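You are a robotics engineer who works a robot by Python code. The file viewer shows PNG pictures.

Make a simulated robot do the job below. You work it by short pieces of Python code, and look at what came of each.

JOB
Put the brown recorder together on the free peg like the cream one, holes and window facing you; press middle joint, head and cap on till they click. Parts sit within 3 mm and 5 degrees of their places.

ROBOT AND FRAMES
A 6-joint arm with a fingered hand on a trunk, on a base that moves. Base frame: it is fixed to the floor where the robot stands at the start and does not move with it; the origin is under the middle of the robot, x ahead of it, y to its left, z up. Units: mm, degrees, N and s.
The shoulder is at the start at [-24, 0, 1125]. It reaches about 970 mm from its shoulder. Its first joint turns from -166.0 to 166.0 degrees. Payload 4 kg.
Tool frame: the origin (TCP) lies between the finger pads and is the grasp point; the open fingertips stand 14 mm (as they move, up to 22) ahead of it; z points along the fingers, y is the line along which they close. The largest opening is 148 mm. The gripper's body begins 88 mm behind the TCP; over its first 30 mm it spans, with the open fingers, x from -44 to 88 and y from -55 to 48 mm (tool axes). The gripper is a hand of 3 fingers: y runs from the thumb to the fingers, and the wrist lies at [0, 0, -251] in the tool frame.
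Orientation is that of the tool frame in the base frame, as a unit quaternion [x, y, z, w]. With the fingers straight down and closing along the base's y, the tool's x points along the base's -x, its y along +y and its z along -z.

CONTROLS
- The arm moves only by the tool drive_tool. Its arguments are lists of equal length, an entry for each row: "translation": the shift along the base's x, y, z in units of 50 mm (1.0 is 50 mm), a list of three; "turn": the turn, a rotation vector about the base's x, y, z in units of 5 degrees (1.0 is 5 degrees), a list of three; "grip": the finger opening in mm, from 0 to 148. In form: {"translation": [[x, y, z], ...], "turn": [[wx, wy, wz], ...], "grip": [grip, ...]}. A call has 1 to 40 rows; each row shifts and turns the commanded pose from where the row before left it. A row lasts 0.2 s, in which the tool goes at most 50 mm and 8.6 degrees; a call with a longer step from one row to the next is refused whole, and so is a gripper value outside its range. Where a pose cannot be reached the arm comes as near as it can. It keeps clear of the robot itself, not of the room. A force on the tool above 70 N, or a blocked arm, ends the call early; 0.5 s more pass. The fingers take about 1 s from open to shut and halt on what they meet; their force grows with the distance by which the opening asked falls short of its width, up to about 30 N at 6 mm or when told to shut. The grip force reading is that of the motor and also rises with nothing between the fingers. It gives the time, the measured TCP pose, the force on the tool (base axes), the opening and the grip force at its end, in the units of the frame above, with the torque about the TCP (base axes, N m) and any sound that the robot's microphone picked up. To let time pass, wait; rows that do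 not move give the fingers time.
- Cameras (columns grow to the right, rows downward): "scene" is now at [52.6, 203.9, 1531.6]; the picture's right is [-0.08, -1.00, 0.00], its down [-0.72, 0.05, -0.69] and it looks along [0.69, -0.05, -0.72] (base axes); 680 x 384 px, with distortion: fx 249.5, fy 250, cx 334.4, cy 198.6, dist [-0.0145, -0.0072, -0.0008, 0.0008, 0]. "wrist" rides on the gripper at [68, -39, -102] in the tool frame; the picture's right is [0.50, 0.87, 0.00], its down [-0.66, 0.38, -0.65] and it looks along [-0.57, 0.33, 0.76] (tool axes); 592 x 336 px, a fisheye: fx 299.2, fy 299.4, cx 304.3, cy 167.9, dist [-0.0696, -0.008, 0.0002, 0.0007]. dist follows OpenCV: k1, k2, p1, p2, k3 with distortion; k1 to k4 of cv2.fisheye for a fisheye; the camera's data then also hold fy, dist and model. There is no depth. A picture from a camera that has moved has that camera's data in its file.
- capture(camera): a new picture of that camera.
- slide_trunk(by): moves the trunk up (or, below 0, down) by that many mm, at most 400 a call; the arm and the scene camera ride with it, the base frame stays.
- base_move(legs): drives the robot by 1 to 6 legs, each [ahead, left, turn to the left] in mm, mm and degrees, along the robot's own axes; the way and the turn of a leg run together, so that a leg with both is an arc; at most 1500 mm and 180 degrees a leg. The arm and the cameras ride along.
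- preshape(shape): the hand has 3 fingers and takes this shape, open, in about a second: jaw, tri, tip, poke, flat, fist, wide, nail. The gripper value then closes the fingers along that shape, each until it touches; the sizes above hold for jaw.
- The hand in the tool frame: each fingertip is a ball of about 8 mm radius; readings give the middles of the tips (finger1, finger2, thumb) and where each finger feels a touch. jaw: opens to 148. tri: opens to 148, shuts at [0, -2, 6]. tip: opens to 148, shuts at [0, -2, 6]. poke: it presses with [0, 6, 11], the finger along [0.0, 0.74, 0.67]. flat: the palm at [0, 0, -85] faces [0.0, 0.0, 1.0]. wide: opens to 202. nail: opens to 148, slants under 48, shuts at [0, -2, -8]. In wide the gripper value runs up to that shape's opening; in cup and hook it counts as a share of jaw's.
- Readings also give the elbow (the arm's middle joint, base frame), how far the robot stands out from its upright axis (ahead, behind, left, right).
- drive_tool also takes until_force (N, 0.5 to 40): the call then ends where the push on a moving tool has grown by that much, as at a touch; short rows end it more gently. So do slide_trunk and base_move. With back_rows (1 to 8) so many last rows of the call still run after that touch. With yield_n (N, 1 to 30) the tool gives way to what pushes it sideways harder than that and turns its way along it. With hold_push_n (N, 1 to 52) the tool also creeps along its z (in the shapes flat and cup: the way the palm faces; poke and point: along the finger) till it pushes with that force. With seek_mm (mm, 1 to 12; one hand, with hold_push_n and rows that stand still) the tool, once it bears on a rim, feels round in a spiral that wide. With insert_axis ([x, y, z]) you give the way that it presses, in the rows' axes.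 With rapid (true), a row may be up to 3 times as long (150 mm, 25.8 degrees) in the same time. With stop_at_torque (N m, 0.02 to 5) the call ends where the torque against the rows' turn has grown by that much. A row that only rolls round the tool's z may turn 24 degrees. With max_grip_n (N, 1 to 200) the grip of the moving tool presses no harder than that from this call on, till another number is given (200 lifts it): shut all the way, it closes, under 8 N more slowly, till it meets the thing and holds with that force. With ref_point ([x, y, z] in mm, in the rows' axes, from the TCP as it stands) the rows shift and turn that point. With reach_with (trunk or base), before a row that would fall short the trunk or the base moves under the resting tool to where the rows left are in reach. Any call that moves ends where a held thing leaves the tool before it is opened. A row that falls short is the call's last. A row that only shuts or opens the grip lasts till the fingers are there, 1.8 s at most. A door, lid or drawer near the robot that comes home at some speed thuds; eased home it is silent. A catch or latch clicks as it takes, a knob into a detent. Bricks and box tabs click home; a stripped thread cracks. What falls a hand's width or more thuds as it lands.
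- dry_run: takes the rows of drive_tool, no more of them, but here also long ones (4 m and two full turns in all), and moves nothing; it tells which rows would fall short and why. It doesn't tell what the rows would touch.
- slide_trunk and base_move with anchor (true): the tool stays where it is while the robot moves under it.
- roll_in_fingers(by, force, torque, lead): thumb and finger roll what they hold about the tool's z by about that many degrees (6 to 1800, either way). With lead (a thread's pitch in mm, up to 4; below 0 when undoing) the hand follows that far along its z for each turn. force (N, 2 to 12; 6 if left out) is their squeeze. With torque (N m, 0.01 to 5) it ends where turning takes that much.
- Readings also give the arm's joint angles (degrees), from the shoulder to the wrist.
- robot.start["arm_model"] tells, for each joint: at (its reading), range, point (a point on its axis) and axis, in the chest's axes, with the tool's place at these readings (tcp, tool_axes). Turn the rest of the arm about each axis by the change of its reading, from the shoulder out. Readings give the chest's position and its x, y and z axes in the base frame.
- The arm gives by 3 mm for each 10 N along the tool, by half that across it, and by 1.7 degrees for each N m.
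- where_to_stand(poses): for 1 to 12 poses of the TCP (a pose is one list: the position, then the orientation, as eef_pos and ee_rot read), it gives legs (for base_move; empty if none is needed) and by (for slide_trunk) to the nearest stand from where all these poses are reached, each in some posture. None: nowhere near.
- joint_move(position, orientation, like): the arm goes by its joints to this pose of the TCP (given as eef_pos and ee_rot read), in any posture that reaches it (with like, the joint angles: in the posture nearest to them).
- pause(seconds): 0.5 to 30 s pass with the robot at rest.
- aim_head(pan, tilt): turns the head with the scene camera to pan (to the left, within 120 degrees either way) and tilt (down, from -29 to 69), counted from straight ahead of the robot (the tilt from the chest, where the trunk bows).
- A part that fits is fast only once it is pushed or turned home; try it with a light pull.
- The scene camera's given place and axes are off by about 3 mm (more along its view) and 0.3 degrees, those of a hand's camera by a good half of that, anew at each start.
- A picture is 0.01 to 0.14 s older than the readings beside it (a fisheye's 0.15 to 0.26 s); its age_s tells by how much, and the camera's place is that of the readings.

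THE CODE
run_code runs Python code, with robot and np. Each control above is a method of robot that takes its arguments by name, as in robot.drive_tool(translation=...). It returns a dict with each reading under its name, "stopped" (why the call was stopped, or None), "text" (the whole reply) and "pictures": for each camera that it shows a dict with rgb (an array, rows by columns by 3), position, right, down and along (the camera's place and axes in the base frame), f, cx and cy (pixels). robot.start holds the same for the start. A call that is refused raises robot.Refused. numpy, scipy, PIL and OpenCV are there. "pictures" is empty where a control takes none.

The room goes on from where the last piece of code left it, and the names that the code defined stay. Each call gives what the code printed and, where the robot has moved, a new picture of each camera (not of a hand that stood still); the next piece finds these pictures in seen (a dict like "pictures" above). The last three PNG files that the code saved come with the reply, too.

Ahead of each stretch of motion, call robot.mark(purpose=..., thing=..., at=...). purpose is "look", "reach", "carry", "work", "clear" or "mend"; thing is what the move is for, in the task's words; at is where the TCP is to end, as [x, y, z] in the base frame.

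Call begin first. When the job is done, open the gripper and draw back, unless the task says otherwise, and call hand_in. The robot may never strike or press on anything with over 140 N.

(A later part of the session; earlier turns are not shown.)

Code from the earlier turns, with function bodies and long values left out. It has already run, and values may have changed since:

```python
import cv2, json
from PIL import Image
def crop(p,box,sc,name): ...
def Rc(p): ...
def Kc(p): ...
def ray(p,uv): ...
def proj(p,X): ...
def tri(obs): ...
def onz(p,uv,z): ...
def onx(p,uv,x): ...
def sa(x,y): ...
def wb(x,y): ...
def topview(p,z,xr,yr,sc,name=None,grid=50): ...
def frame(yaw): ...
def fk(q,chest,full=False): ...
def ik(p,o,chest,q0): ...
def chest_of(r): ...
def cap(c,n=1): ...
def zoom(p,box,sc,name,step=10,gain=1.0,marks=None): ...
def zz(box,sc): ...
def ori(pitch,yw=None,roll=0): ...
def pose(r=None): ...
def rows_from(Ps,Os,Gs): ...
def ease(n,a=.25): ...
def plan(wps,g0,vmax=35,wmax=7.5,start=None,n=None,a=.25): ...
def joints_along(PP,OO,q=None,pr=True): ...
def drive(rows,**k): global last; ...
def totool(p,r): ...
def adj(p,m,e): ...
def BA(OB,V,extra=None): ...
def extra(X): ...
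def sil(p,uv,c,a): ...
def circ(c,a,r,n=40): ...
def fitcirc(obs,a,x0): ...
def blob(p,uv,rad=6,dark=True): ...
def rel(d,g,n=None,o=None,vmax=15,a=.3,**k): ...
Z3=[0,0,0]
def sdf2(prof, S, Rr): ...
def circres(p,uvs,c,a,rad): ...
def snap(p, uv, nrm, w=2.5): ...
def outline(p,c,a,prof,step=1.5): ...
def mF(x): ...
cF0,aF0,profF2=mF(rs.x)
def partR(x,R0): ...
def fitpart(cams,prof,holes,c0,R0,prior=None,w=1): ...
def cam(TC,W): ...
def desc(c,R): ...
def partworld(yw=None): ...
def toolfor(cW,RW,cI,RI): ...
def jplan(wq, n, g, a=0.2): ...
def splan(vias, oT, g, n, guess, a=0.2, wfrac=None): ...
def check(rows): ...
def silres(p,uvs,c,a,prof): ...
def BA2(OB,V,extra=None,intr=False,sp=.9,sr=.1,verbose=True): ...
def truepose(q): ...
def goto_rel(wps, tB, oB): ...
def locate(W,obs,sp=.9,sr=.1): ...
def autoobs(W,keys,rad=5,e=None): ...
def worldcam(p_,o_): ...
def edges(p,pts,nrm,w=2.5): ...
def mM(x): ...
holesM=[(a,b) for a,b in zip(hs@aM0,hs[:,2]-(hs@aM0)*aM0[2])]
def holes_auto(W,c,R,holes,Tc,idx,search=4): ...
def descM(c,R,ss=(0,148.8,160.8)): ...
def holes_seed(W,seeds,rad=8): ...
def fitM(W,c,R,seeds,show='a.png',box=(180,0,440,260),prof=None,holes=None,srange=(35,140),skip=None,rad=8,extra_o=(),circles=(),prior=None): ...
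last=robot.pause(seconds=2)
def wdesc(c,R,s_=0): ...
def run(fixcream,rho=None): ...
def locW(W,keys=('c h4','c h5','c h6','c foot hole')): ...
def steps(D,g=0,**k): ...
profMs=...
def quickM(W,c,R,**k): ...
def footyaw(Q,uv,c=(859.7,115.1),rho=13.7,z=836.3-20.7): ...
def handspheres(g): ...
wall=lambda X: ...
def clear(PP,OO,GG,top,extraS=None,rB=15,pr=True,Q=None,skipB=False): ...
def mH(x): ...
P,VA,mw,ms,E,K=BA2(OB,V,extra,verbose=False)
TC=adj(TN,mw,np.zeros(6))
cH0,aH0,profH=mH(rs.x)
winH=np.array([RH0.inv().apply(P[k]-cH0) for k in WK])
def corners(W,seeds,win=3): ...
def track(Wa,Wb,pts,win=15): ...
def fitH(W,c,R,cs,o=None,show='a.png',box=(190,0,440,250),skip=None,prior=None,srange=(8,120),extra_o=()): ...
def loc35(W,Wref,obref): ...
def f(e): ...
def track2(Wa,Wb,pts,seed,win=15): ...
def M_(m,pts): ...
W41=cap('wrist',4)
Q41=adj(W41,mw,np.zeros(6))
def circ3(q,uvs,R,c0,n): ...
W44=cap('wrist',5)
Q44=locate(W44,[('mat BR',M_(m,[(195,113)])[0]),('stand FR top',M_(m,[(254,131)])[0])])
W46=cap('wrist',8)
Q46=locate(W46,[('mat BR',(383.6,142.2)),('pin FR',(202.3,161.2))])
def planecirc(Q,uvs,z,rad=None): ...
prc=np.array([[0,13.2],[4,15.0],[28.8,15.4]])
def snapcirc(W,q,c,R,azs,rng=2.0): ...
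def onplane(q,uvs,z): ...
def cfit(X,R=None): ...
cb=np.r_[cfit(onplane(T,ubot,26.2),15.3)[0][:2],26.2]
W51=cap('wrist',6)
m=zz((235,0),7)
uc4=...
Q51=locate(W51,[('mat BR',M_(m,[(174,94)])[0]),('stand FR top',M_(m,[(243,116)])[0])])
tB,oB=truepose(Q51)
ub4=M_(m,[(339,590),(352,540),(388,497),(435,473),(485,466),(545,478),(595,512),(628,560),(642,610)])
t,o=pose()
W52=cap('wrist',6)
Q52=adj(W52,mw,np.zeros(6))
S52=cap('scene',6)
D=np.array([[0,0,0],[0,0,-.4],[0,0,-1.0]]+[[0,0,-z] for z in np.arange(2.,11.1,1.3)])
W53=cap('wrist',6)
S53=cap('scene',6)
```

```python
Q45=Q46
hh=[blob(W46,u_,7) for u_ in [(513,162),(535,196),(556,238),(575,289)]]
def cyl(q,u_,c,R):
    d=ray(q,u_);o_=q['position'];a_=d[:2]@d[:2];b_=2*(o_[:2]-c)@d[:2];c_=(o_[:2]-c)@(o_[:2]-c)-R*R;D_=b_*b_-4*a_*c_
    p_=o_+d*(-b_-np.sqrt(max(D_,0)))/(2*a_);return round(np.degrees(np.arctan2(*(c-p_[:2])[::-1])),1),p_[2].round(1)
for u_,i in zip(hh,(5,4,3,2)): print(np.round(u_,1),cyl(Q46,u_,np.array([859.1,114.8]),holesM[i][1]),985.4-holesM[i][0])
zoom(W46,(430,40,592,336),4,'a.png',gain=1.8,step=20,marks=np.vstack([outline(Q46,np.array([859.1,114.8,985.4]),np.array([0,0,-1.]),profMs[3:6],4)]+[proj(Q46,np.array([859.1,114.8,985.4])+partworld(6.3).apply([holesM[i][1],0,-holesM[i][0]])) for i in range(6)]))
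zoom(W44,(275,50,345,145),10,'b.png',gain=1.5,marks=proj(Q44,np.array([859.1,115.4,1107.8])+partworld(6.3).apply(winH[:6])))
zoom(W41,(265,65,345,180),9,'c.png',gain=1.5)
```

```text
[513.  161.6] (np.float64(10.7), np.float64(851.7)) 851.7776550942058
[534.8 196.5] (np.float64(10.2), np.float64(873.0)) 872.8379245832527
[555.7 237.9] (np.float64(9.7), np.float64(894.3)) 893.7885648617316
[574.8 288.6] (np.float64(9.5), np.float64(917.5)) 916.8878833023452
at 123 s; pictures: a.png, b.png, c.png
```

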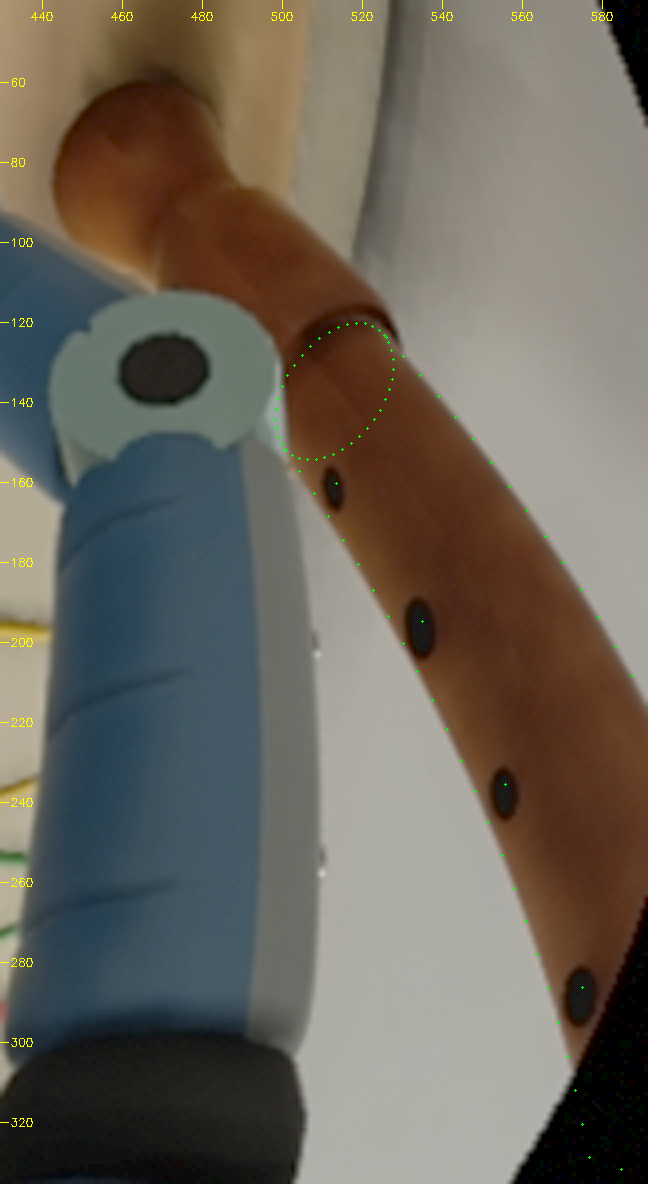

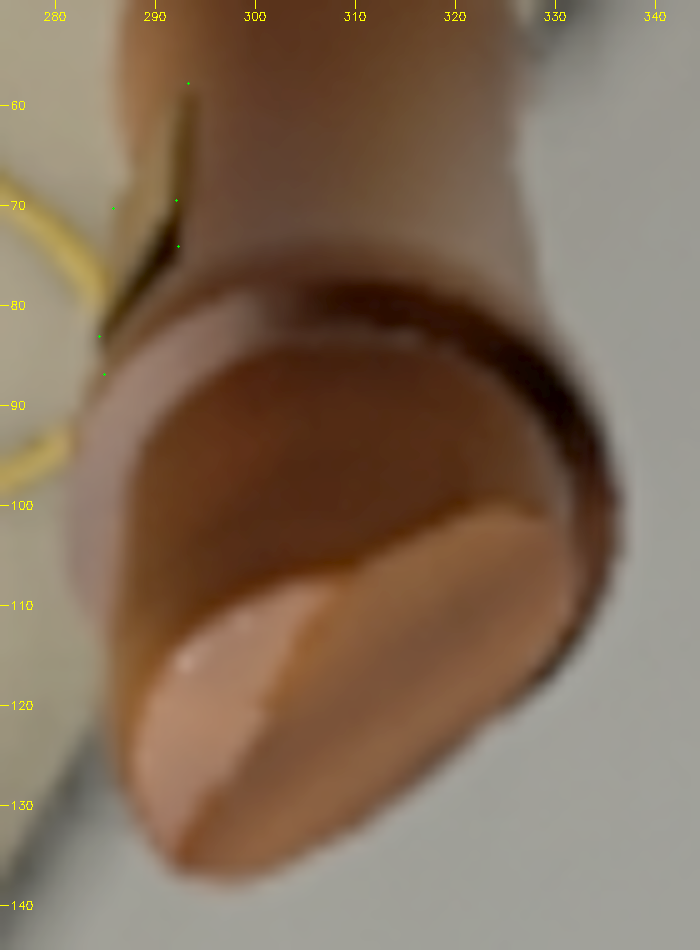

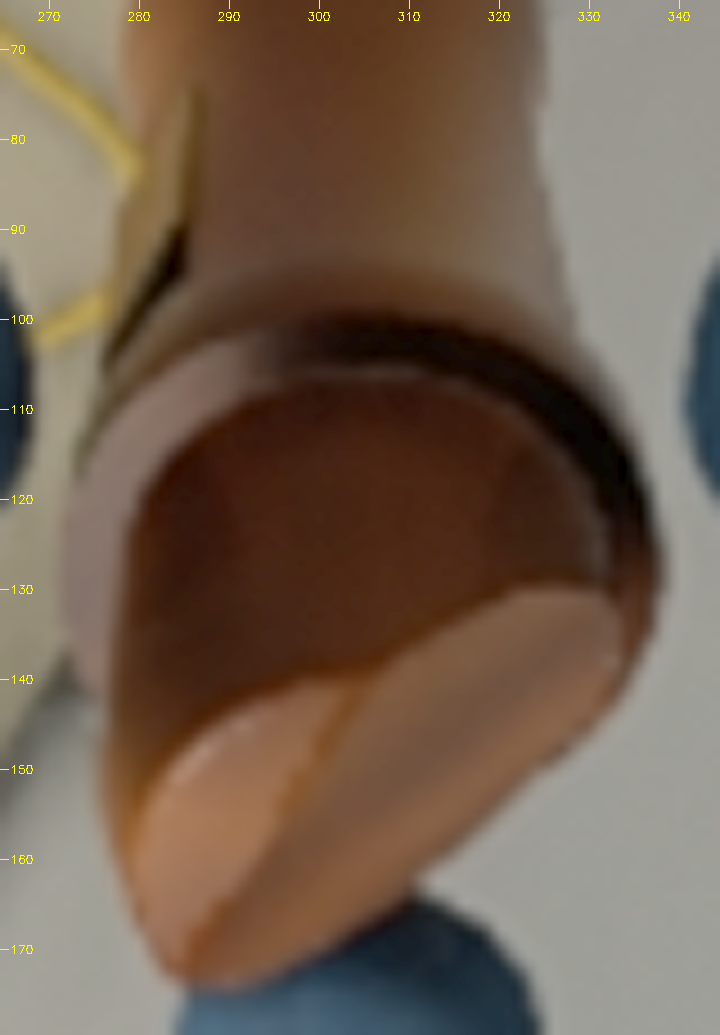

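```python
def silpts(W,q,c,prof,ss,skip=None,w=3):
    a=np.array([0,0,-1.]);out=[]
    for s_ in ss:
        rr=np.interp(s_,prof[:,0],prof[:,1]);cc=c+a*s_;wv=q['position']-cc;u=wv-(wv@a)*a;D=np.linalg.norm(u);u/=D;v=np.cross(a,u);k=rr/D
        for sg in(1,-1):
            X=cc+rr*(k*u+sg*np.sqrt(1-k*k)*v);uv=proj(q,X);tg=proj(q,X+a)-uv
            if 5<uv[0]<586 and 5<uv[1]<330 and not(skip and skip(s_,sg,uv)): out.append((s_,sg,snap(W,uv,(-tg[1],tg[0]),w)))
    return out
def lateral(q,u_,c):
    # signed distance of a ray from the upright axis through c
    d=ray(q,u_);h=d[:2]/np.linalg.norm(d[:2]);w=c[:2]-q['position'][:2];return h[0]*w[1]-h[1]*w[0]
cM=np.array([859.1,114.8,985.4])
sp=silpts(W46,Q46,cM,profMs,np.arange(75,140,5.),skip=lambda s_,sg,uv:(uv[0]>578 and uv[1]>255) or uv[1]>300)
for s_,sg,u_ in sp: print(s_,sg,u_.round(1),round(abs(lateral(Q46,u_,cM))-np.interp(s_,profMs[:,0],profMs[:,1]),2),np.sign(lateral(Q46,u_,cM)))
print(Q46['position'],np.degrees(np.arctan2(*(cM[:2]-Q46['position'][:2])[::-1])))
print([round(lateral(Q46,u_,cM),2) for u_ in hh])
```

```text
75.0 -1 [564.8 280.3] -0.06 1.0
80.0 -1 [561.2 269.8] -0.02 1.0
85.0 -1 [557.4 259.5] 0.0 1.0
90.0 -1 [553.4 249.3] 0.0 1.0
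95.0 1 [584.3 203.1] -0.14 -1.0
95.0 -1 [549.2 239.4] 0.02 1.0
100.0 1 [579.1 194. ] -0.09 -1.0
100.0 -1 [544.7 229.7] 0.09 1.0
105.0 1 [573.7 185.3] -0.03 -1.0
105.0 -1 [540.2 220.3] 0.14 1.0
110.0 1 [568.1 177. ] -0.05 -1.0
110.0 -1 [535.7 211.2] 0.1 1.0
115.0 1 [562.5 168.9] -0.03 -1.0
115.0 -1 [531.1 202.3] 0.07 1.0
120.0 1 [557.  161.1] 0.01 -1.0
120.0 -1 [526.1 194. ] 0.26 1.0
125.0 1 [551.4 153.7] 0.03 -1.0
125.0 -1 [521.4 185.9] 0.29 1.0
130.0 1 [545.8 146.6] 0.07 -1.0
130.0 -1 [516.8 178. ] 0.28 1.0
135.0 1 [540.3 139.9] 0.08 -1.0
135.0 -1 [512.1 170.5] 0.33 1.0
[760.066 179.628 929.375] -33.20903565724291
[np.float64(7.78), np.float64(7.87), np.float64(8.06), np.float64(8.17)]
at 123 s; pictures: none, as the robot has not moved
```

```python
m=zz((275,50),10)
for W_,q,z,pts,mm in((W44,Q44,1107.8,[(332,588),(178,860)],zz((275,50),10)),(W41,Q41,1118.5,[(352,678),(186,965)],zz((265,65),9))):
    a_,b_=[onz(q,u_,z) for u_ in M_(mm,pts)];d=a_-b_;print('chord yaw',np.degrees(np.arctan2(d[1],d[0]))-90,np.linalg.norm(d))
def headyaw(W,q,c):
    sp=silpts(W,q,c,profH,[70,75,80,85,100,104,108],w=2.5,skip=lambda s_,sg,uv:False)
    L=np.array([(s_,sg,abs(lateral(q,u_,c))-np.interp(s_,profH[:,0],profH[:,1]),np.sign(lateral(q,u_,c))) for s_,sg,u_ in sp])
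    b=L[L[:,0]>=100];offs=(b[b[:,3]>0,2].mean()-b[b[:,3]<0,2].mean())/2
    out=[]
    for s_ in (50,55,60):
        X=c+partworld(6.3).apply([13.95,-5.2,-s_]);uv=proj(q,X);tg=proj(q,X+[0,0,1])-uv
        out.append(uv)
    return L,offs,np.array(out)
ims=[]
for W_,q in((W44,Q44),(W51,Q51),(W52,Q52),(W53,adj(W53,mw,np.zeros(6)))):
    c=np.array([859.1,115.3,1107.8]);L,offs,out=headyaw(W_,q,c);print(round(offs,2),L[:,2].round(1))
    hv=np.array([0,0,0.]);w_=c-q['position'];n_=np.array([-w_[1],w_[0],0]);n_/=np.linalg.norm(n_);c=c-n_*offs*np.sign(lateral(q,proj(q,c-n_),c))
    ims.append(zoom(W_,(272,40,302,100),12,None,gain=1.6,marks=np.vstack([proj(q,c+partworld(6.3).apply(winH[:6])),outline(q,c,np.array([0,0,-1.]),profH[5:],3)])))
Image.fromarray(np.hstack(ims)).save('a.png')
```

```text
chord yaw 8.946918608650051 17.36020824077352
chord yaw 10.711495589164684 17.417717125481737
0.78 [-0.7 -2.  -0.6 -2.  -0.2 -2.  -0.2 -2.  -0.8  0.7 -0.8  0.8 -1.   0.6]
1.1 [-1.1 -1.8 -1.   1.1 -0.9 -1.8 -1.   2.1 -1.   1.1 -1.1  1.1 -1.4  0.9]
0.71 [-1.8 -0.5 -1.8 -0.5 -1.7 -0.7 -1.7 -0.6 -1.5  2.   1.5  2.   1.8  2. ]
0.97 [-0.9  0.7 -1.   0.5 -0.6  1.   0.3  1.8 -0.8  0.9 -1.2  0.8 -1.5  0.6]
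at 123 s; pictures: a.png
```

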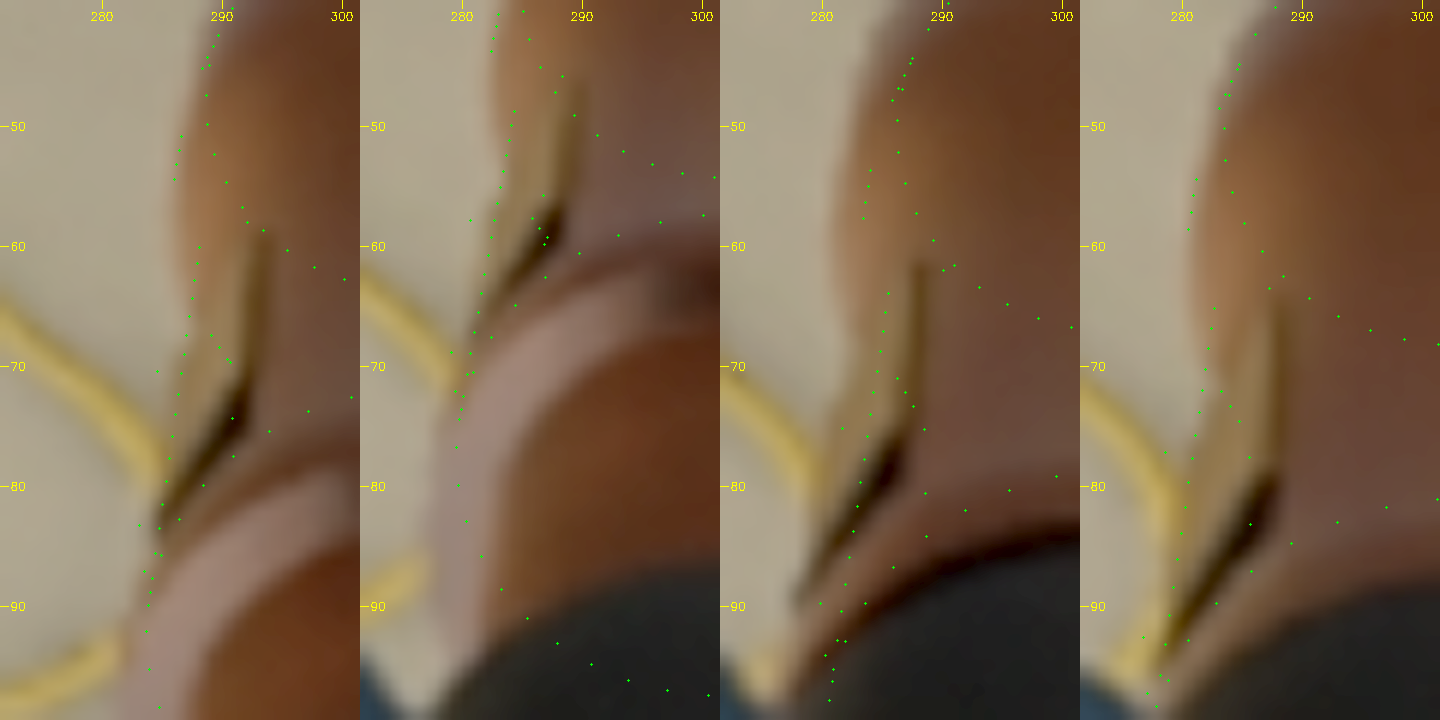

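```python
t,o=pose()
robot.mark(purpose='work',thing='brown recorder',at=t.tolist())
r=drive(dict(translation=[[0,0,2./50],[0,0,1./50],Z3],turn=[[0,0,-.08],[0,0,-.18],[0,0,-.14]],grip=[0,0,0]))
W54=cap('wrist',6)
Image.fromarray(np.hstack([zoom(W_,(262,0,345,110),7,None,gain=1.6) for W_ in (W53,W54)])).save('a.png')
print(np.degrees((pose()[1]*o.inv()).as_rotvec()))
```

```text
{'stopped': None, 'eef_pos': [857.6, 115.7, 1107.7], 'ee_rot': [0.681, 0.732, 0.004, 0.005], 'wrist_force': [0.7, -0.4, 2.2], 'torque': [0.01, -0.05, 0.03], 'gripper_width': 28.0, 'gripper_force': 26.1, 'fingertips': [[16.6, 10.8, 4.7], [-17.1, 10.6, 5.5], [-0.1, -19.5, 4.1]], 'joint angles': [-11.9, 31.3, 0.0, 63.3, -1.9, 77.3, 7.9]}
['touch: [[12.7, 7.2, 5.5], [-12.4, 7.5, 4.9], [0.1, -14.2, 4.8]]', "joints allow a turn about the tool's z of: [160.0, -180.0]"]
[ 0.013 -0.001 -2.028]
at 124 s; pictures: scene, wrist, a.png
```

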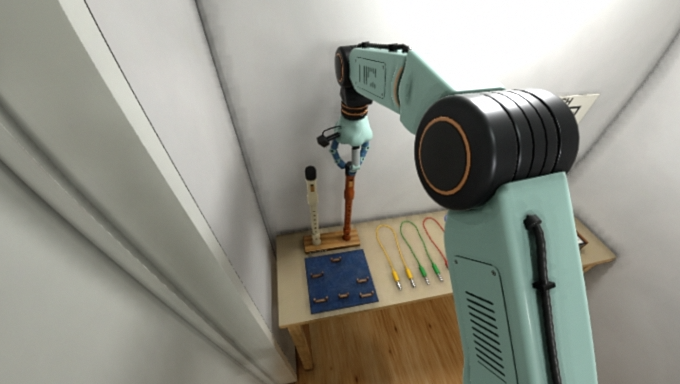

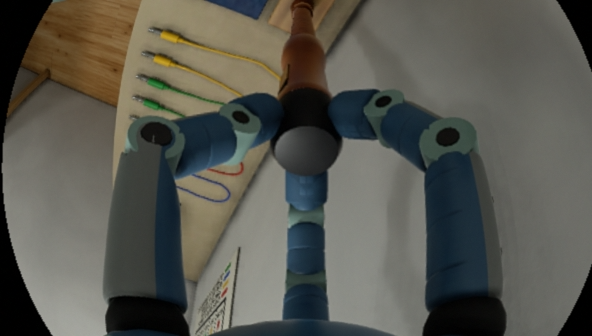

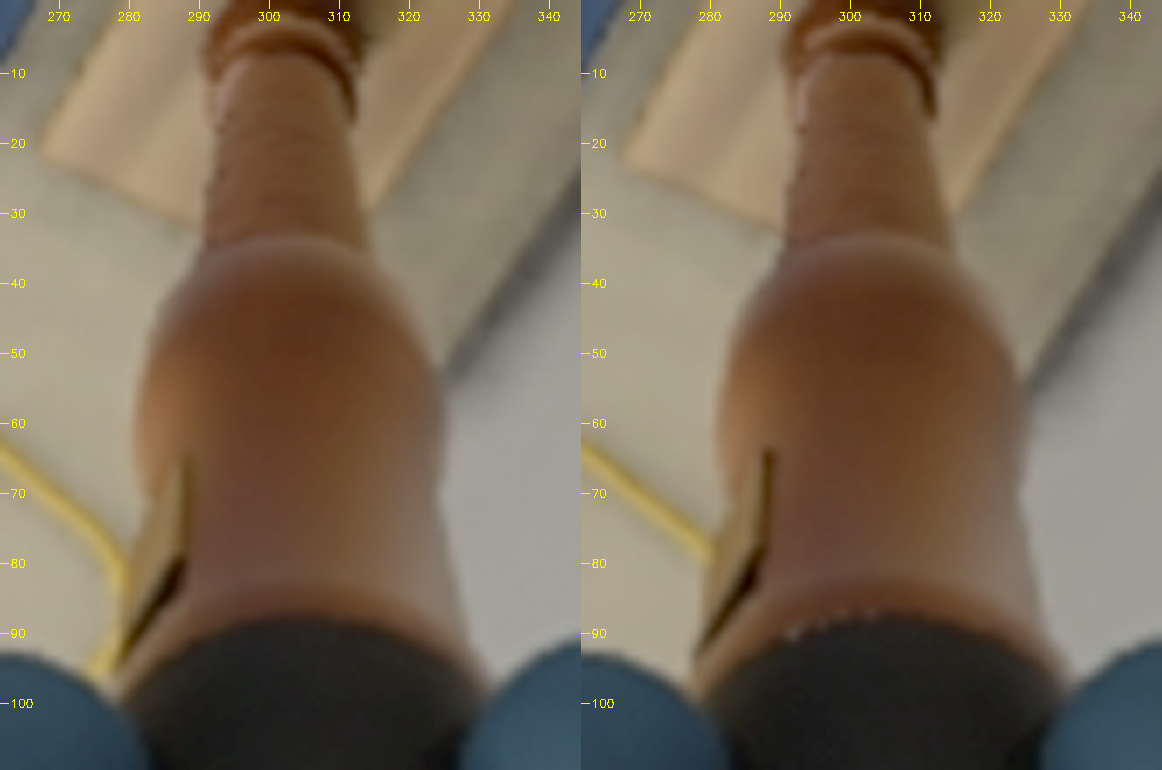

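```python
def viewat(p_,o_):
    q=dict(TC);q['position']=p_+o_.apply(TC['position'])
    for k in('right','down','along'): q[k]=o_.apply(TC[k])
    return q
pts=np.array([[859,115,1112],[845,113.5,1052],[848,113.6,957],[849,113.7,852],[845.5,113.6,815.6],[859,115,778],[848,224.7,1112],[834.5,223.2,1052],[836.5,223.2,853],[833.8,222.5,817]])
ch=chest_of(last)
for p_,pi,yw,ro in(([735,95,1050],50,10,-60),([735,110,1040],45,0,-60),([740,130,1030],45,0,-60),([740,110,1020],42,6,-60),([730,130,1020],42,-8,-60)):
    o_=ori(pi,yw,ro);q=viewat(np.array(p_,float),o_);qq,e=ik(np.array(p_,float),o_,ch,[-10,5,0,120,0,20,30])
    print(p_,pi,yw,q['position'].round(),qq.round(),round(e,2));print(proj(q,pts).round().astype(int).tolist())
```

```text
[735, 95, 1050] 50 10 [ 658.  158. 1128.] [-13.   0.   0. 135.  51.  -4. -21.] 0.0
[[512, 122], [434, 86], [338, 46], [270, 25], [251, 22], [245, 17], [542, -27], [456, -61], [274, -64], [254, -60]]
[735, 110, 1040] 45 0 [ 663.  185. 1112.] [-21.   3.   0. 137.  58. -20. -13.] 0.0
[[515, 111], [435, 81], [331, 42], [256, 24], [235, 22], [228, 16], [540, -40], [445, -73], [243, -67], [223, -61]]
[740, 130, 1030] 45 0 [ 668.  205. 1102.] [-24.   6.   0. 136.  59. -22. -12.] 0.0
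[[517, 145], [439, 114], [335, 68], [259, 44], [237, 39], [230, 32], [554, -5], [458, -44], [245, -51], [224, -47]]
[740, 110, 1020] 42 6 [ 657.  177. 1088.] [-18.   6.   0. 140.  26. -23.  12.] 0.0
[[525, 136], [448, 105], [337, 61], [254, 39], [231, 35], [223, 29], [558, -12], [471, -51], [250, -60], [226, -55]]
[730, 130, 1020] 42 -8 [ 666.  215. 1088.] [-29.   9.   0. 137.  65. -33.  -7.] 0.0
[[531, 117], [455, 91], [346, 49], [262, 29], [238, 27], [229, 19], [561, -24], [466, -62], [236, -63], [214, -56]]
at 124 s; pictures: none, as the robot has not moved
```

```python
mask=np.zeros((336,592),np.uint8)
for poly in ([(95,336),(95,135),(115,108),(190,88),(225,72),(260,85),(262,118),(240,145),(168,175),(192,336)],[(345,85),(372,72),(425,76),(500,112),(515,200),(515,336),(418,336),(435,170),(395,135),(348,122)],[(280,168),(330,168),(332,336),(278,336)]): cv2.fillPoly(mask,[np.array(poly,np.int32)],1)
yy,xx=np.mgrid[:336,:592];mask[np.hypot(xx-304,yy-168)>285]=1;mask[:6]=1;mask[310:]=1
key=np.array([[845.3,109,1068],[845.3,118,1068],[845.3,109,1041],[845.3,118,1041],[848,113.6,957],[848,113.6,917],[849,113.7,852],[845.5,113.6,815.6],[859,100,815],[859,130,815],[859,98,1003],[859,132,1003]])
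res=[];t,o=pose();rng=np.random.default_rng(0)
for _ in range(6000):
    p_=np.array([rng.uniform(700,775),rng.uniform(40,150),rng.uniform(960,1120)]);pi,yw,ro=rng.uniform(45,85),rng.uniform(-5,25),rng.uniform(-110,-20)
    o_=ori(pi,yw,ro);q=viewat(p_,o_);u=proj(q,key)
    if (u<0).any() or (u[:,0]>591).any() or (u[:,1]>335).any() or mask[u[:,1].astype(int),u[:,0].astype(int)].any(): continue
    az=np.degrees(np.arctan2(*(np.array([859,115])-q['position'][:2])[::-1]))-6.3
    cost=np.degrees((o_*o.inv()).magnitude())+.15*np.linalg.norm(p_-t)+abs(az)*.8+.1*np.linalg.norm(q['position']-key[7])
    res.append((cost,p_,pi,yw,ro,az))
res.sort(key=lambda a:a[0]);print(len(res))
for c_,p_,pi,yw,ro,az in res[:12]:
    o_=ori(pi,yw,ro);qq,e=ik(p_,o_,ch,[-10,10,0,120,0,20,30]);print(round(c_),p_.round(),round(pi),round(yw),round(ro),'az',round(az),qq.round(),proj(viewat(p_,o_),key[[0,2,4,7]]).round().astype(int).tolist())
```

```text
516
66 [742.  43. 998.] 84 -3 -97 az -3 [ -6.  16.   0. 109.  -3.  41.   3.] [[568, 241], [548, 200], [488, 102], [411, 28]]
79 [ 702.   43. 1050.] 84 0 -85 az -5 [ -6.   6.   0. 114.  -2.  47.  12.] [[558, 161], [537, 133], [484, 71], [418, 20]]
79 [ 719.   45. 1066.] 83 25 -58 az -5 [ -5.   7.   0. 110.   2.  49.  10.] [[536, 125], [512, 102], [457, 51], [394, 14]]
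82 [ 711.   50. 1078.] 79 22 -64 az -5 [ -5.   3.   0. 113.   3.  46.   7.] [[515, 123], [493, 102], [441, 54], [380, 16]]
82 [ 707.   44. 1026.] 81 12 -70 az -5 [ -5.   7.   0. 117.   1.  38.  12.] [[573, 163], [550, 134], [486, 67], [408, 16]]
85 [ 719.   55. 1022.] 84 23 -55 az -9 [ -6.  11.   0. 112.   1.  44.  17.] [[578, 171], [552, 140], [486, 69], [410, 20]]
86 [ 771.  109. 1030.] 80 17 -94 az -19 [-12.  16.   0. 104.  -1.  43.  -8.] [[401, 265], [387, 224], [358, 129], [321, 51]]
87 [ 766.  107. 1027.] 77 23 -88 az -16 [-11.  14.   0. 108.   2.  38. -12.] [[408, 265], [392, 226], [357, 132], [314, 52]]
90 [ 770.  131. 1033.] 76 13 -87 az -30 [-15.  15.   0. 106.  -4.  38.   8.] [[392, 260], [377, 222], [344, 130], [304, 53]]
90 [ 751.  114. 1052.] 80 19 -93 az -19 [-13.  12.   0. 105.  -1.  46.  -9.] [[391, 248], [380, 214], [356, 133], [324, 60]]
91 [ 768.  133. 1055.] 84 6 -101 az -30 [-16.  17.   0.  97.  -4.  53.   1.] [[365, 250], [357, 214], [343, 132], [321, 60]]
91 [ 772.  128. 1032.] 80 5 -104 az -27 [-16.  17.   0. 102.  -6.  44.   0.] [[371, 274], [361, 234], [341, 137], [312, 54]]
at 124 s; pictures: none, as the robot has not moved
```

```python
pE=np.array([750,100,1045.]);oE=ori(78,15,-96);u=proj(viewat(pE,oE),key);print(u.round().astype(int).tolist(),mask[u[:,1].astype(int),u[:,0].astype(int)])
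t,o=pose()
wps=[(t+[-3,0,28],o,50),(t+[-45,-3,36],ori(87,7,-92),52),(np.array([770,105,1100.]),ori(82,11,-94),54),(pE,oE,54)]
PP,OO,GG=plan(wps,46,vmax=24,start=(t+[0,0,3],o),a=.25,n=13)
PP=np.vstack([t,t,t+[0,0,.5],PP]);OO=[o]*3+OO;GG=np.r_[28,34,42,GG]
cl=clear(PP,OO,GG,1112,rB=16,pr=False);print(cl.round().T);rows=rows_from(PP,OO,GG)
assert cl[8:,2].min()>5 and cl[:,0].min()>8 and cl[:,1].min()>20
robot.mark(purpose='clear',thing='cap',at=pE.tolist())
r=drive(rows)
W55=cap('wrist',8);S55=cap('scene',8)
Image.fromarray(cv2.resize(W55['rgb'],None,fx=2,fy=2,interpolation=cv2.INTER_CUBIC)).save('a.png')
zoom(S55,(295,150,385,255),9,'b.png',gain=1.3)
```

```text
[[416, 241], [429, 234], [402, 206], [414, 199], [371, 123], [357, 96], [340, 64], [330, 49], [328, 62], [347, 48], [380, 179], [416, 157]] [0 0 0 0 1 1 0 0 0 0 0 0]
[[  14.   14.   14.   14.   14.   15.   20.   42.   68.   84.   97.  108.  117.  123.  128.  130.  131.]
 [  47.   45.   44.   44.   45.   47.   48.   47.   50.   53.   56.   63.   68.   75.   82.   85.   87.]
 [  -7.   -4.    0.    2.    3.    7.   13.   17.   24.   30.   35.   42.   48.   54.   57.   59.   59.]
 [1091. 1091. 1092. 1094. 1100. 1112. 1121. 1125. 1126. 1120. 1105. 1086. 1070. 1053. 1037. 1027. 1022.]]
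{'stopped': None, 'eef_pos': [750.9, 100.2, 1041.1], 'ee_rot': [0.564, 0.819, 0.078, 0.068], 'wrist_force': [-0.3, -0.1, -0.9], 'torque': [-0.02, -0.03, 0.01], 'gripper_width': 54.4, 'gripper_force': 0.0, 'fingertips': [[30.2, 18.8, 5.8], [-29.1, 18.2, 5.5], [0.0, -35.4, 5.9]], 'joint angles': [-12.0, 11.3, 0.0, 109.0, -1.5, 40.4, -8.5]}
["joints allow a turn about the tool's z of: [180.0, -160.0]"]
at 128 s; pictures: scene, wrist, a.png, b.png
```

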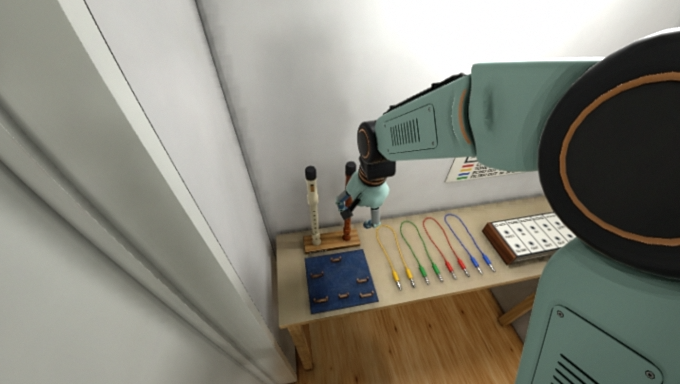

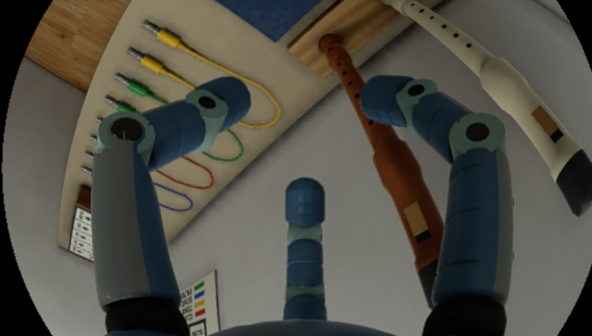

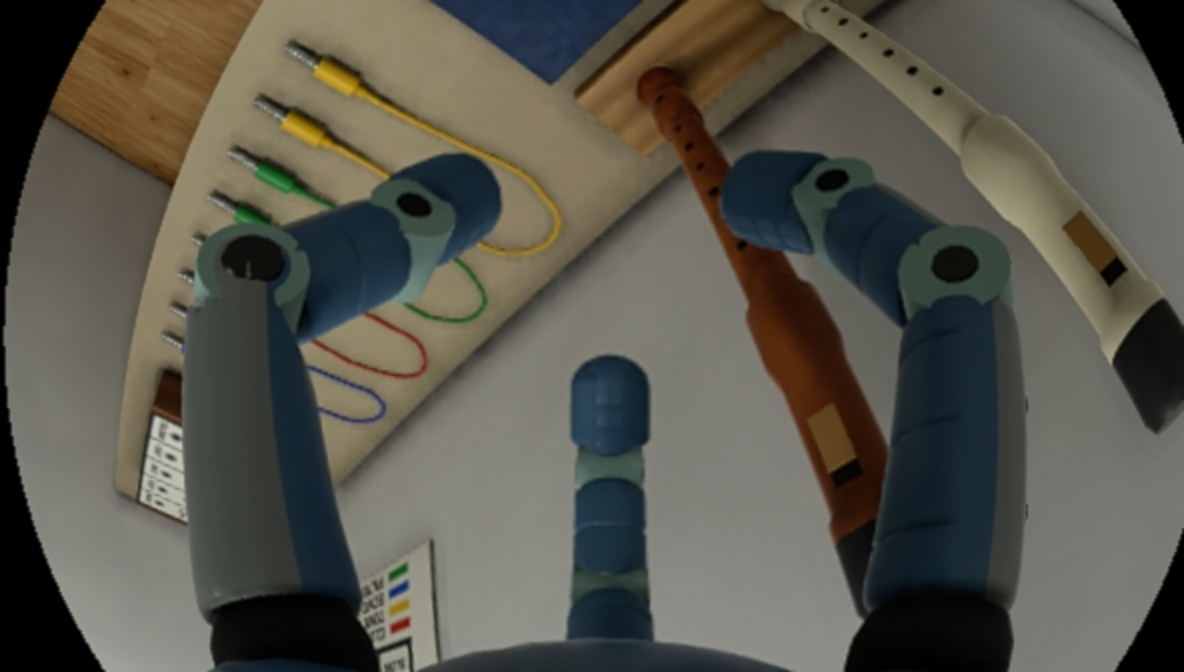

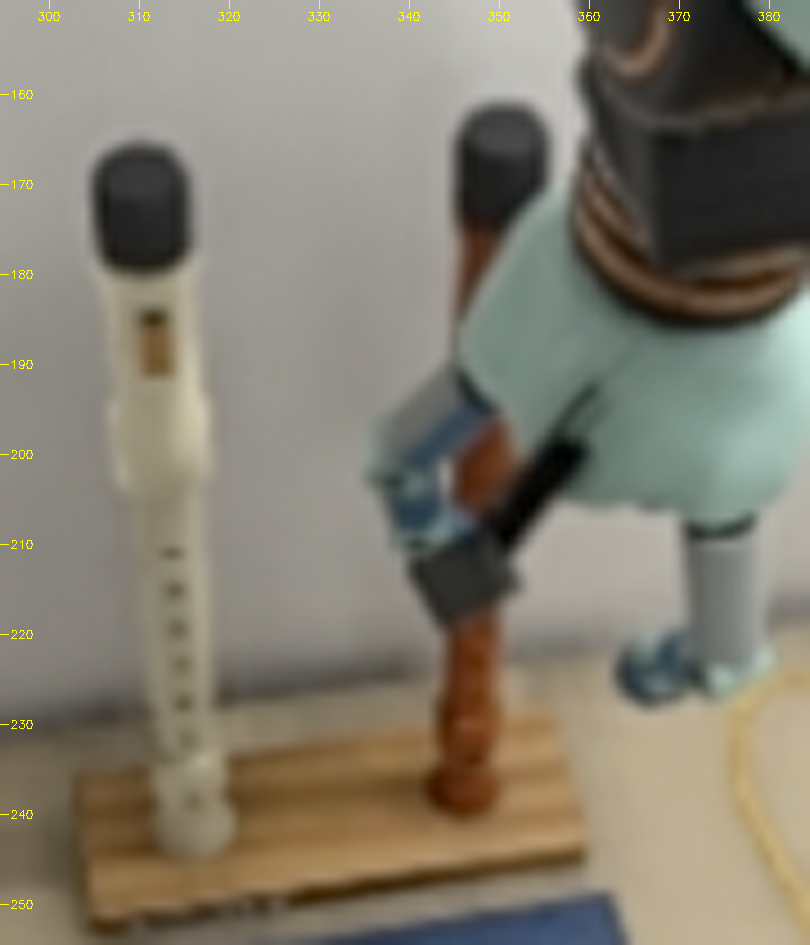

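```python
Q55=adj(W55,mw,np.zeros(6))
obs=autoobs(W55,['c h4','c h5','c h6'],4);obs=[o_ for o_ in obs if np.isfinite(o_[1]).all()]
print(obs,proj(Q55,np.array([P[k] for k in ['mat BR','stand FR top','stand BR top']])))
zoom(W55,(260,15,380,115),9,'a.png',gain=1.8)
zoom(W55,(360,130,470,290),7,'b.png',gain=1.8)
zoom(W55,(470,45,592,225),6,'c.png',gain=1.5)
```

```text
[('c h4', (np.float64(431.4507042253521), np.float64(17.137323943661972))), ('c h5', (np.float64(421.1986989946777), np.float64(10.384092253104672)))] [[276.157  42.329]
 [289.312  50.347]
 [323.54   78.871]]
at 128 s; pictures: a.png, b.png, c.png
```

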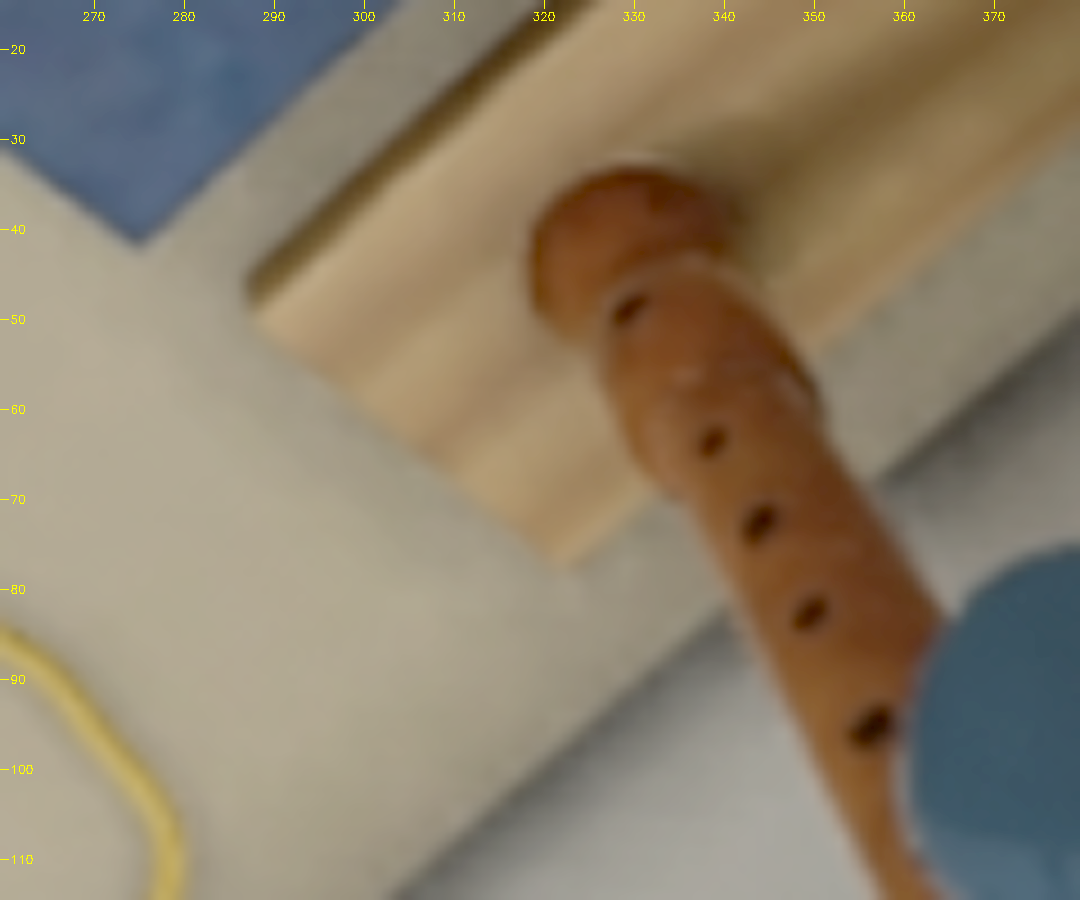

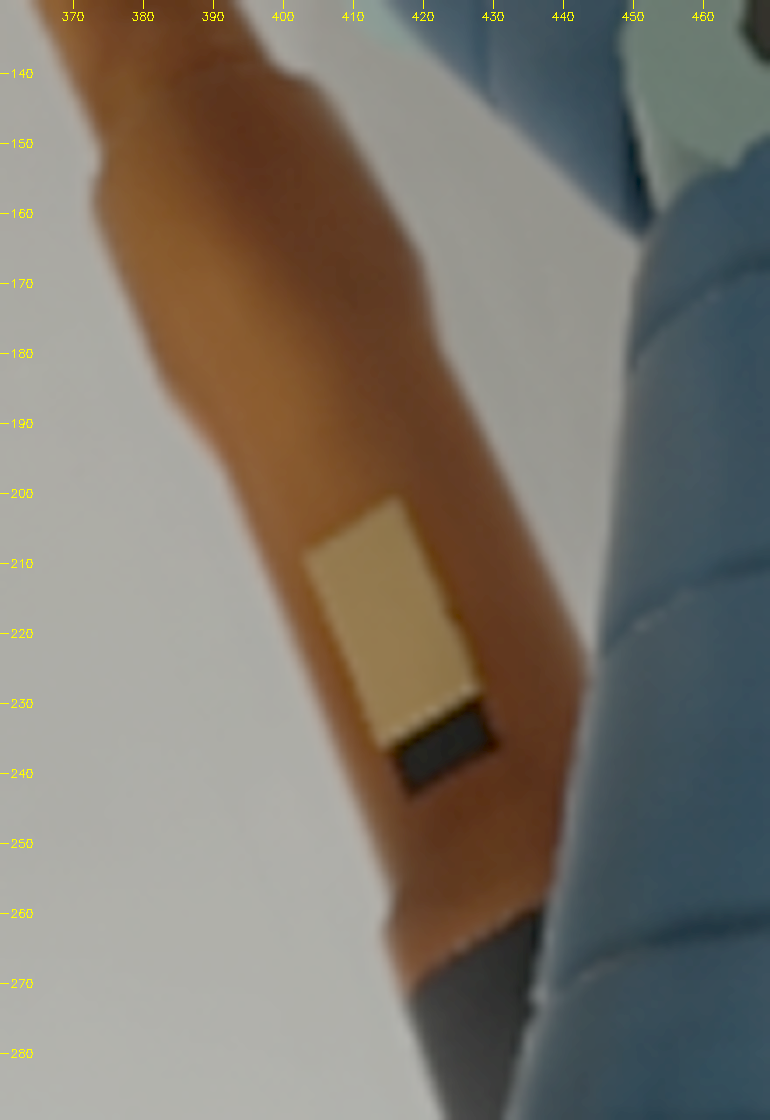

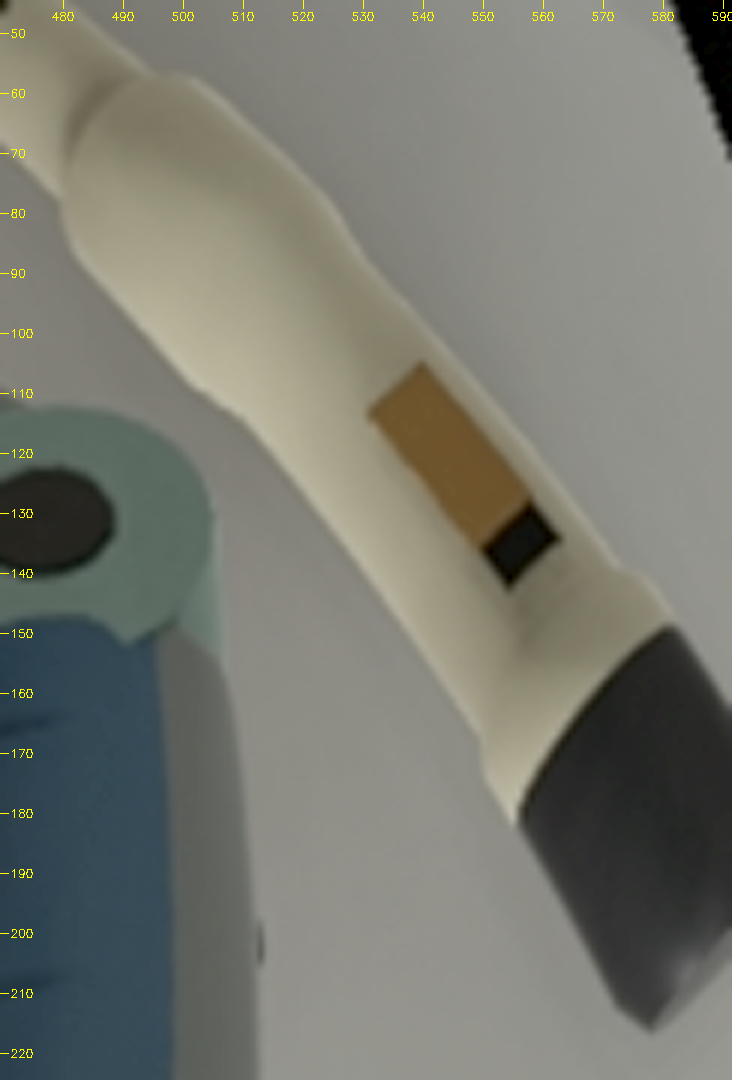

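```python
m=zz((260,15),9)
Q55=locate(W55,obs+[('mat BR',M_(m,[(137,249)])[0]),('stand FR top',M_(m,[(256,316)])[0]),('stand BR top',M_(m,[(565,576)])[0])])
def axisfit(W,q,c,prof,ss,skip=None):
    for it in range(2):
        sp=silpts(W,q,c,prof,ss,skip=skip,w=2.5)
        L=np.array([(s_,abs(lateral(q,u_,c))-np.interp(s_,prof[:,0],prof[:,1]),np.sign(lateral(q,u_,c))) for s_,sg,u_ in sp])
        p_,n_=np.median(L[L[:,2]>0,1]),np.median(L[L[:,2]<0,1]);offs=(p_-n_)/2
        w_=c-q['position'];nn=np.array([-w_[1],w_[0],0]);nn/=np.linalg.norm(nn);c=c+nn*offs*np.sign(lateral(q,proj(q,c+nn),c))
    return c,round(p_,2),round(n_,2)
# heads
for name,c,mm,cs_ in (('brown',np.array([859.1,115.3,1107.8]),zz((360,130),7),[(303,552),(400,495),(385,751),(482,694)]),('cream',np.array([848,224.7,1109.]),zz((470,45),6),[(366,413),(422,361),(480,549),(534,497)])):
    c,p_,n_=axisfit(W55,Q55,c,profH,np.arange(55,86,4.));U=M_(mm,cs_);rr=[cyl(Q55,u_,c[:2],14.85) for u_ in U]
    print(name,'head axis',c.round(1),p_,n_,'window yaw',np.mean([a for a,_ in rr]).round(1),'z',np.mean([z for _,z in rr]).round(1),rr)
# middle joints
c,p_,n_=axisfit(W55,Q55,np.array([859.1,114.8,985.4]),profMs,np.arange(100,135,3.));print('brown middle',c.round(1),p_,n_,[cyl(Q55,blob(W55,u_,4),c[:2],holesM[i][1]) for u_,i in (((339,63.5),5),((344,73),4),((350,83),3),((356.5,95),2))])
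c2,p_,n_=axisfit(W55,Q55,np.array([847.6,224.5,986.6]),profMs,np.arange(20,90,5.));print('cream middle',c2.round(1),p_,n_,[cyl(Q55,blob(W55,u_,5),c2[:2],holesM[i][1]) for u_,i in (((469,45),0),((456,35),1),((444,26),2),((431,17),3))])
print(profF2)
fh=blob(W55,(329.5,49),3);print('foot hole',fh,[cyl(Q55,fh,cc_[:2],13.7) for cc_ in (c,np.array([859.3,114.9]),np.array([859.7,115.1]))])
print('cap rim z brown',cyl(Q55,M_(zz((360,130),7),[(470,943)])[0],np.array([859.1,115.3]),15.4),'cream',cyl(Q55,M_(zz((470,45),6),[(585,708)])[0],np.array([848,224.7]),15.4))
SA=adj(S55,ms,np.zeros(6));print('cap tops in scene',onz(SA,(350.3,164.2),1112.5),onz(SA,(310.1,168.6),1113.5))
```

```text
e [ 1.395  0.5    0.959 -0.027 -0.008 -0.156] res [0.3 0.3 0.4 0.1 0.3]
brown head axis [ 859.2  115.9 1107.8] -0.59 -0.59 window yaw 4.2 z 1052.4 [(np.float64(25.5), np.float64(1041.2)), (np.float64(-17.4), np.float64(1041.6)), (np.float64(24.6), np.float64(1063.4)), (np.float64(-16.0), np.float64(1063.4))]
cream head axis [ 848.4  223.8 1109. ] -1.55 -2.02 window yaw -2.2 z 1051.9 [(np.float64(20.3), np.float64(1041.7)), (np.float64(-23.4), np.float64(1040.8)), (np.float64(17.8), np.float64(1062.9)), (np.float64(-23.6), np.float64(1062.3))]
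brown middle [859.2 115.7 985.4] -0.57 -0.61 [(np.float64(8.6), np.float64(850.2)), (np.float64(6.6), np.float64(871.6)), (np.float64(7.2), np.float64(892.6)), (np.float64(4.9), np.float64(916.0))]
cream middle [847.4 225.  986.6] 0.32 0.35 [(np.float64(5.6), np.float64(956.1)), (np.float64(6.6), np.float64(936.7)), (np.float64(6.1), np.float64(916.2)), (np.float64(6.4), np.float64(893.3))]
[[ 0.    12.728]
 [ 3.    12.911]
 [ 9.    13.278]
 [18.    13.528]
 [28.7   13.369]
 [33.2   11.244]
 [38.    10.818]
 [43.591 11.585]
 [49.591 13.351]
 [54.591 15.124]
 [58.591 15.801]]
foot hole (np.float64(329.53819444444446), np.float64(48.829861111111114)) [(np.float64(7.7), np.float64(815.3)), (np.float64(4.5), np.float64(815.3)), (np.float64(5.6), np.float64(814.5))]
cap rim z brown (np.float64(16.0), np.float64(1084.1)) cream (np.float64(23.5), np.float64(1084.3))
cap tops in scene [ 858.967  116.984 1112.5  ] [ 846.784  224.824 1113.5  ]
at 128 s; pictures: none, as the robot has not moved
```

```python
import matplotlib;matplotlib.use('Agg');import matplotlib.pyplot as plt
fig,ax=plt.subplots(2,1,figsize=(12,8))
im=W55['rgb'].astype(np.float32)
for a_,(name,c) in zip(ax,(('brown',np.array([859.1,115.3,1107.8])),('cream',np.array([848,224.7,1107.8])))):
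    w_=c-Q55['position'];nn=np.array([-w_[1],w_[0],0]);nn/=np.linalg.norm(nn);T_=np.arange(-20,20,.05);v=0
    for s_ in np.arange(52,62,1.):
        U=proj(Q55,c-[0,0,s_]+np.outer(T_,nn)).astype(np.float32);v=v+cv2.remap(im,U[None,:,0],U[None,:,1],cv2.INTER_CUBIC)[0]/10
    for k,col in enumerate('rgb'): a_.plot(T_,v[:,k],col)
    a_.set_title(name+' view az %.1f dist %.0f'%(np.degrees(np.arctan2(w_[1],w_[0])),np.hypot(*w_[:2])));a_.set_xticks(np.arange(-20,21,2));a_.grid()
    print(name,np.degrees(np.arctan2(w_[1],w_[0])),np.hypot(*w_[:2]))
fig.savefig('a.png')
```

```text
Traceback (most recent call last):
  File "code148", line 1, in <module>
    import matplotlib;matplotlib.use('Agg');import matplotlib.pyplot as plt
    ^^^^^^^^^^^^^^^^^
ModuleNotFoundError: No module named 'matplotlib'
at 128 s; pictures: none, as the robot has not moved
```

```python
im=W55['rgb'].astype(np.float32);ims=[]
for name,c in (('brown',np.array([859.1,115.3,1107.8])),('cream',np.array([848,224.7,1107.8]))):
    w_=c-Q55['position'];nn=np.array([-w_[1],w_[0],0]);nn/=np.linalg.norm(nn);T_=np.arange(20,-20,-.05)
    U=np.array([proj(Q55,c-[0,0,s_]+np.outer(T_,nn)) for s_ in np.arange(50,70,.05)]).astype(np.float32)
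    o_=np.clip(cv2.remap(im,U[...,0],U[...,1],cv2.INTER_CUBIC)*1.4,0,255).astype(np.uint8).copy()
    for k in range(0,800,20): cv2.line(o_,(k,0),(k,14 if k%100==0 else 6),(255,255,0),1)
    ims.append(o_);v=o_[100:260].astype(float).mean(0);g=np.linalg.norm(v[10:]-v[:-10],axis=1)
    pk=[i for i in range(12,len(g)-12) if g[i]==g[i-12:i+13].max() and g[i]>3]
    print(name,round(np.degrees(np.arctan2(w_[1],w_[0])),1),round(np.hypot(*w_[:2])),[(round(T_[i+5],2),round(g[i])) for i in pk])
Image.fromarray(np.vstack(ims)).save('a.png')
```

```text
brown -8.5 187 [(np.float64(19.05), 15), (np.float64(13.75), 53), (np.float64(2.6), 33), (np.float64(-8.3), 37), (np.float64(-12.5), 58)]
cream 25.1 192 [(np.float64(14.65), 26), (np.float64(13.35), 19), (np.float64(10.85), 42), (np.float64(0.2), 37), (np.float64(-2.5), 10), (np.float64(-7.4), 4), (np.float64(-8.95), 6), (np.float64(-11.5), 11), (np.float64(-12.9), 53)]
at 128 s; pictures: a.png
```

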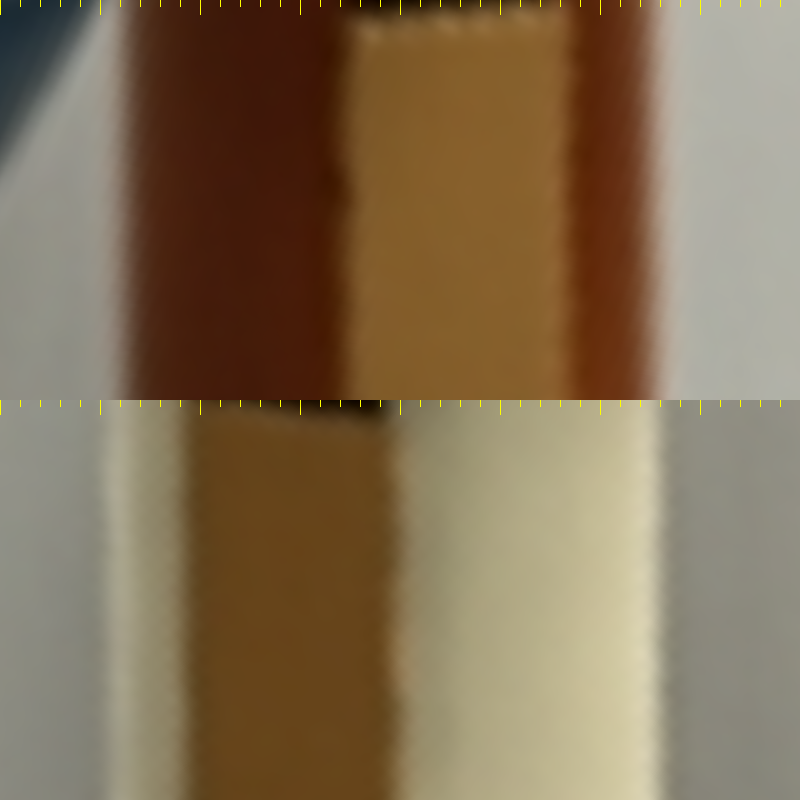

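Request:
hand_in()

```text
Handed in.
```

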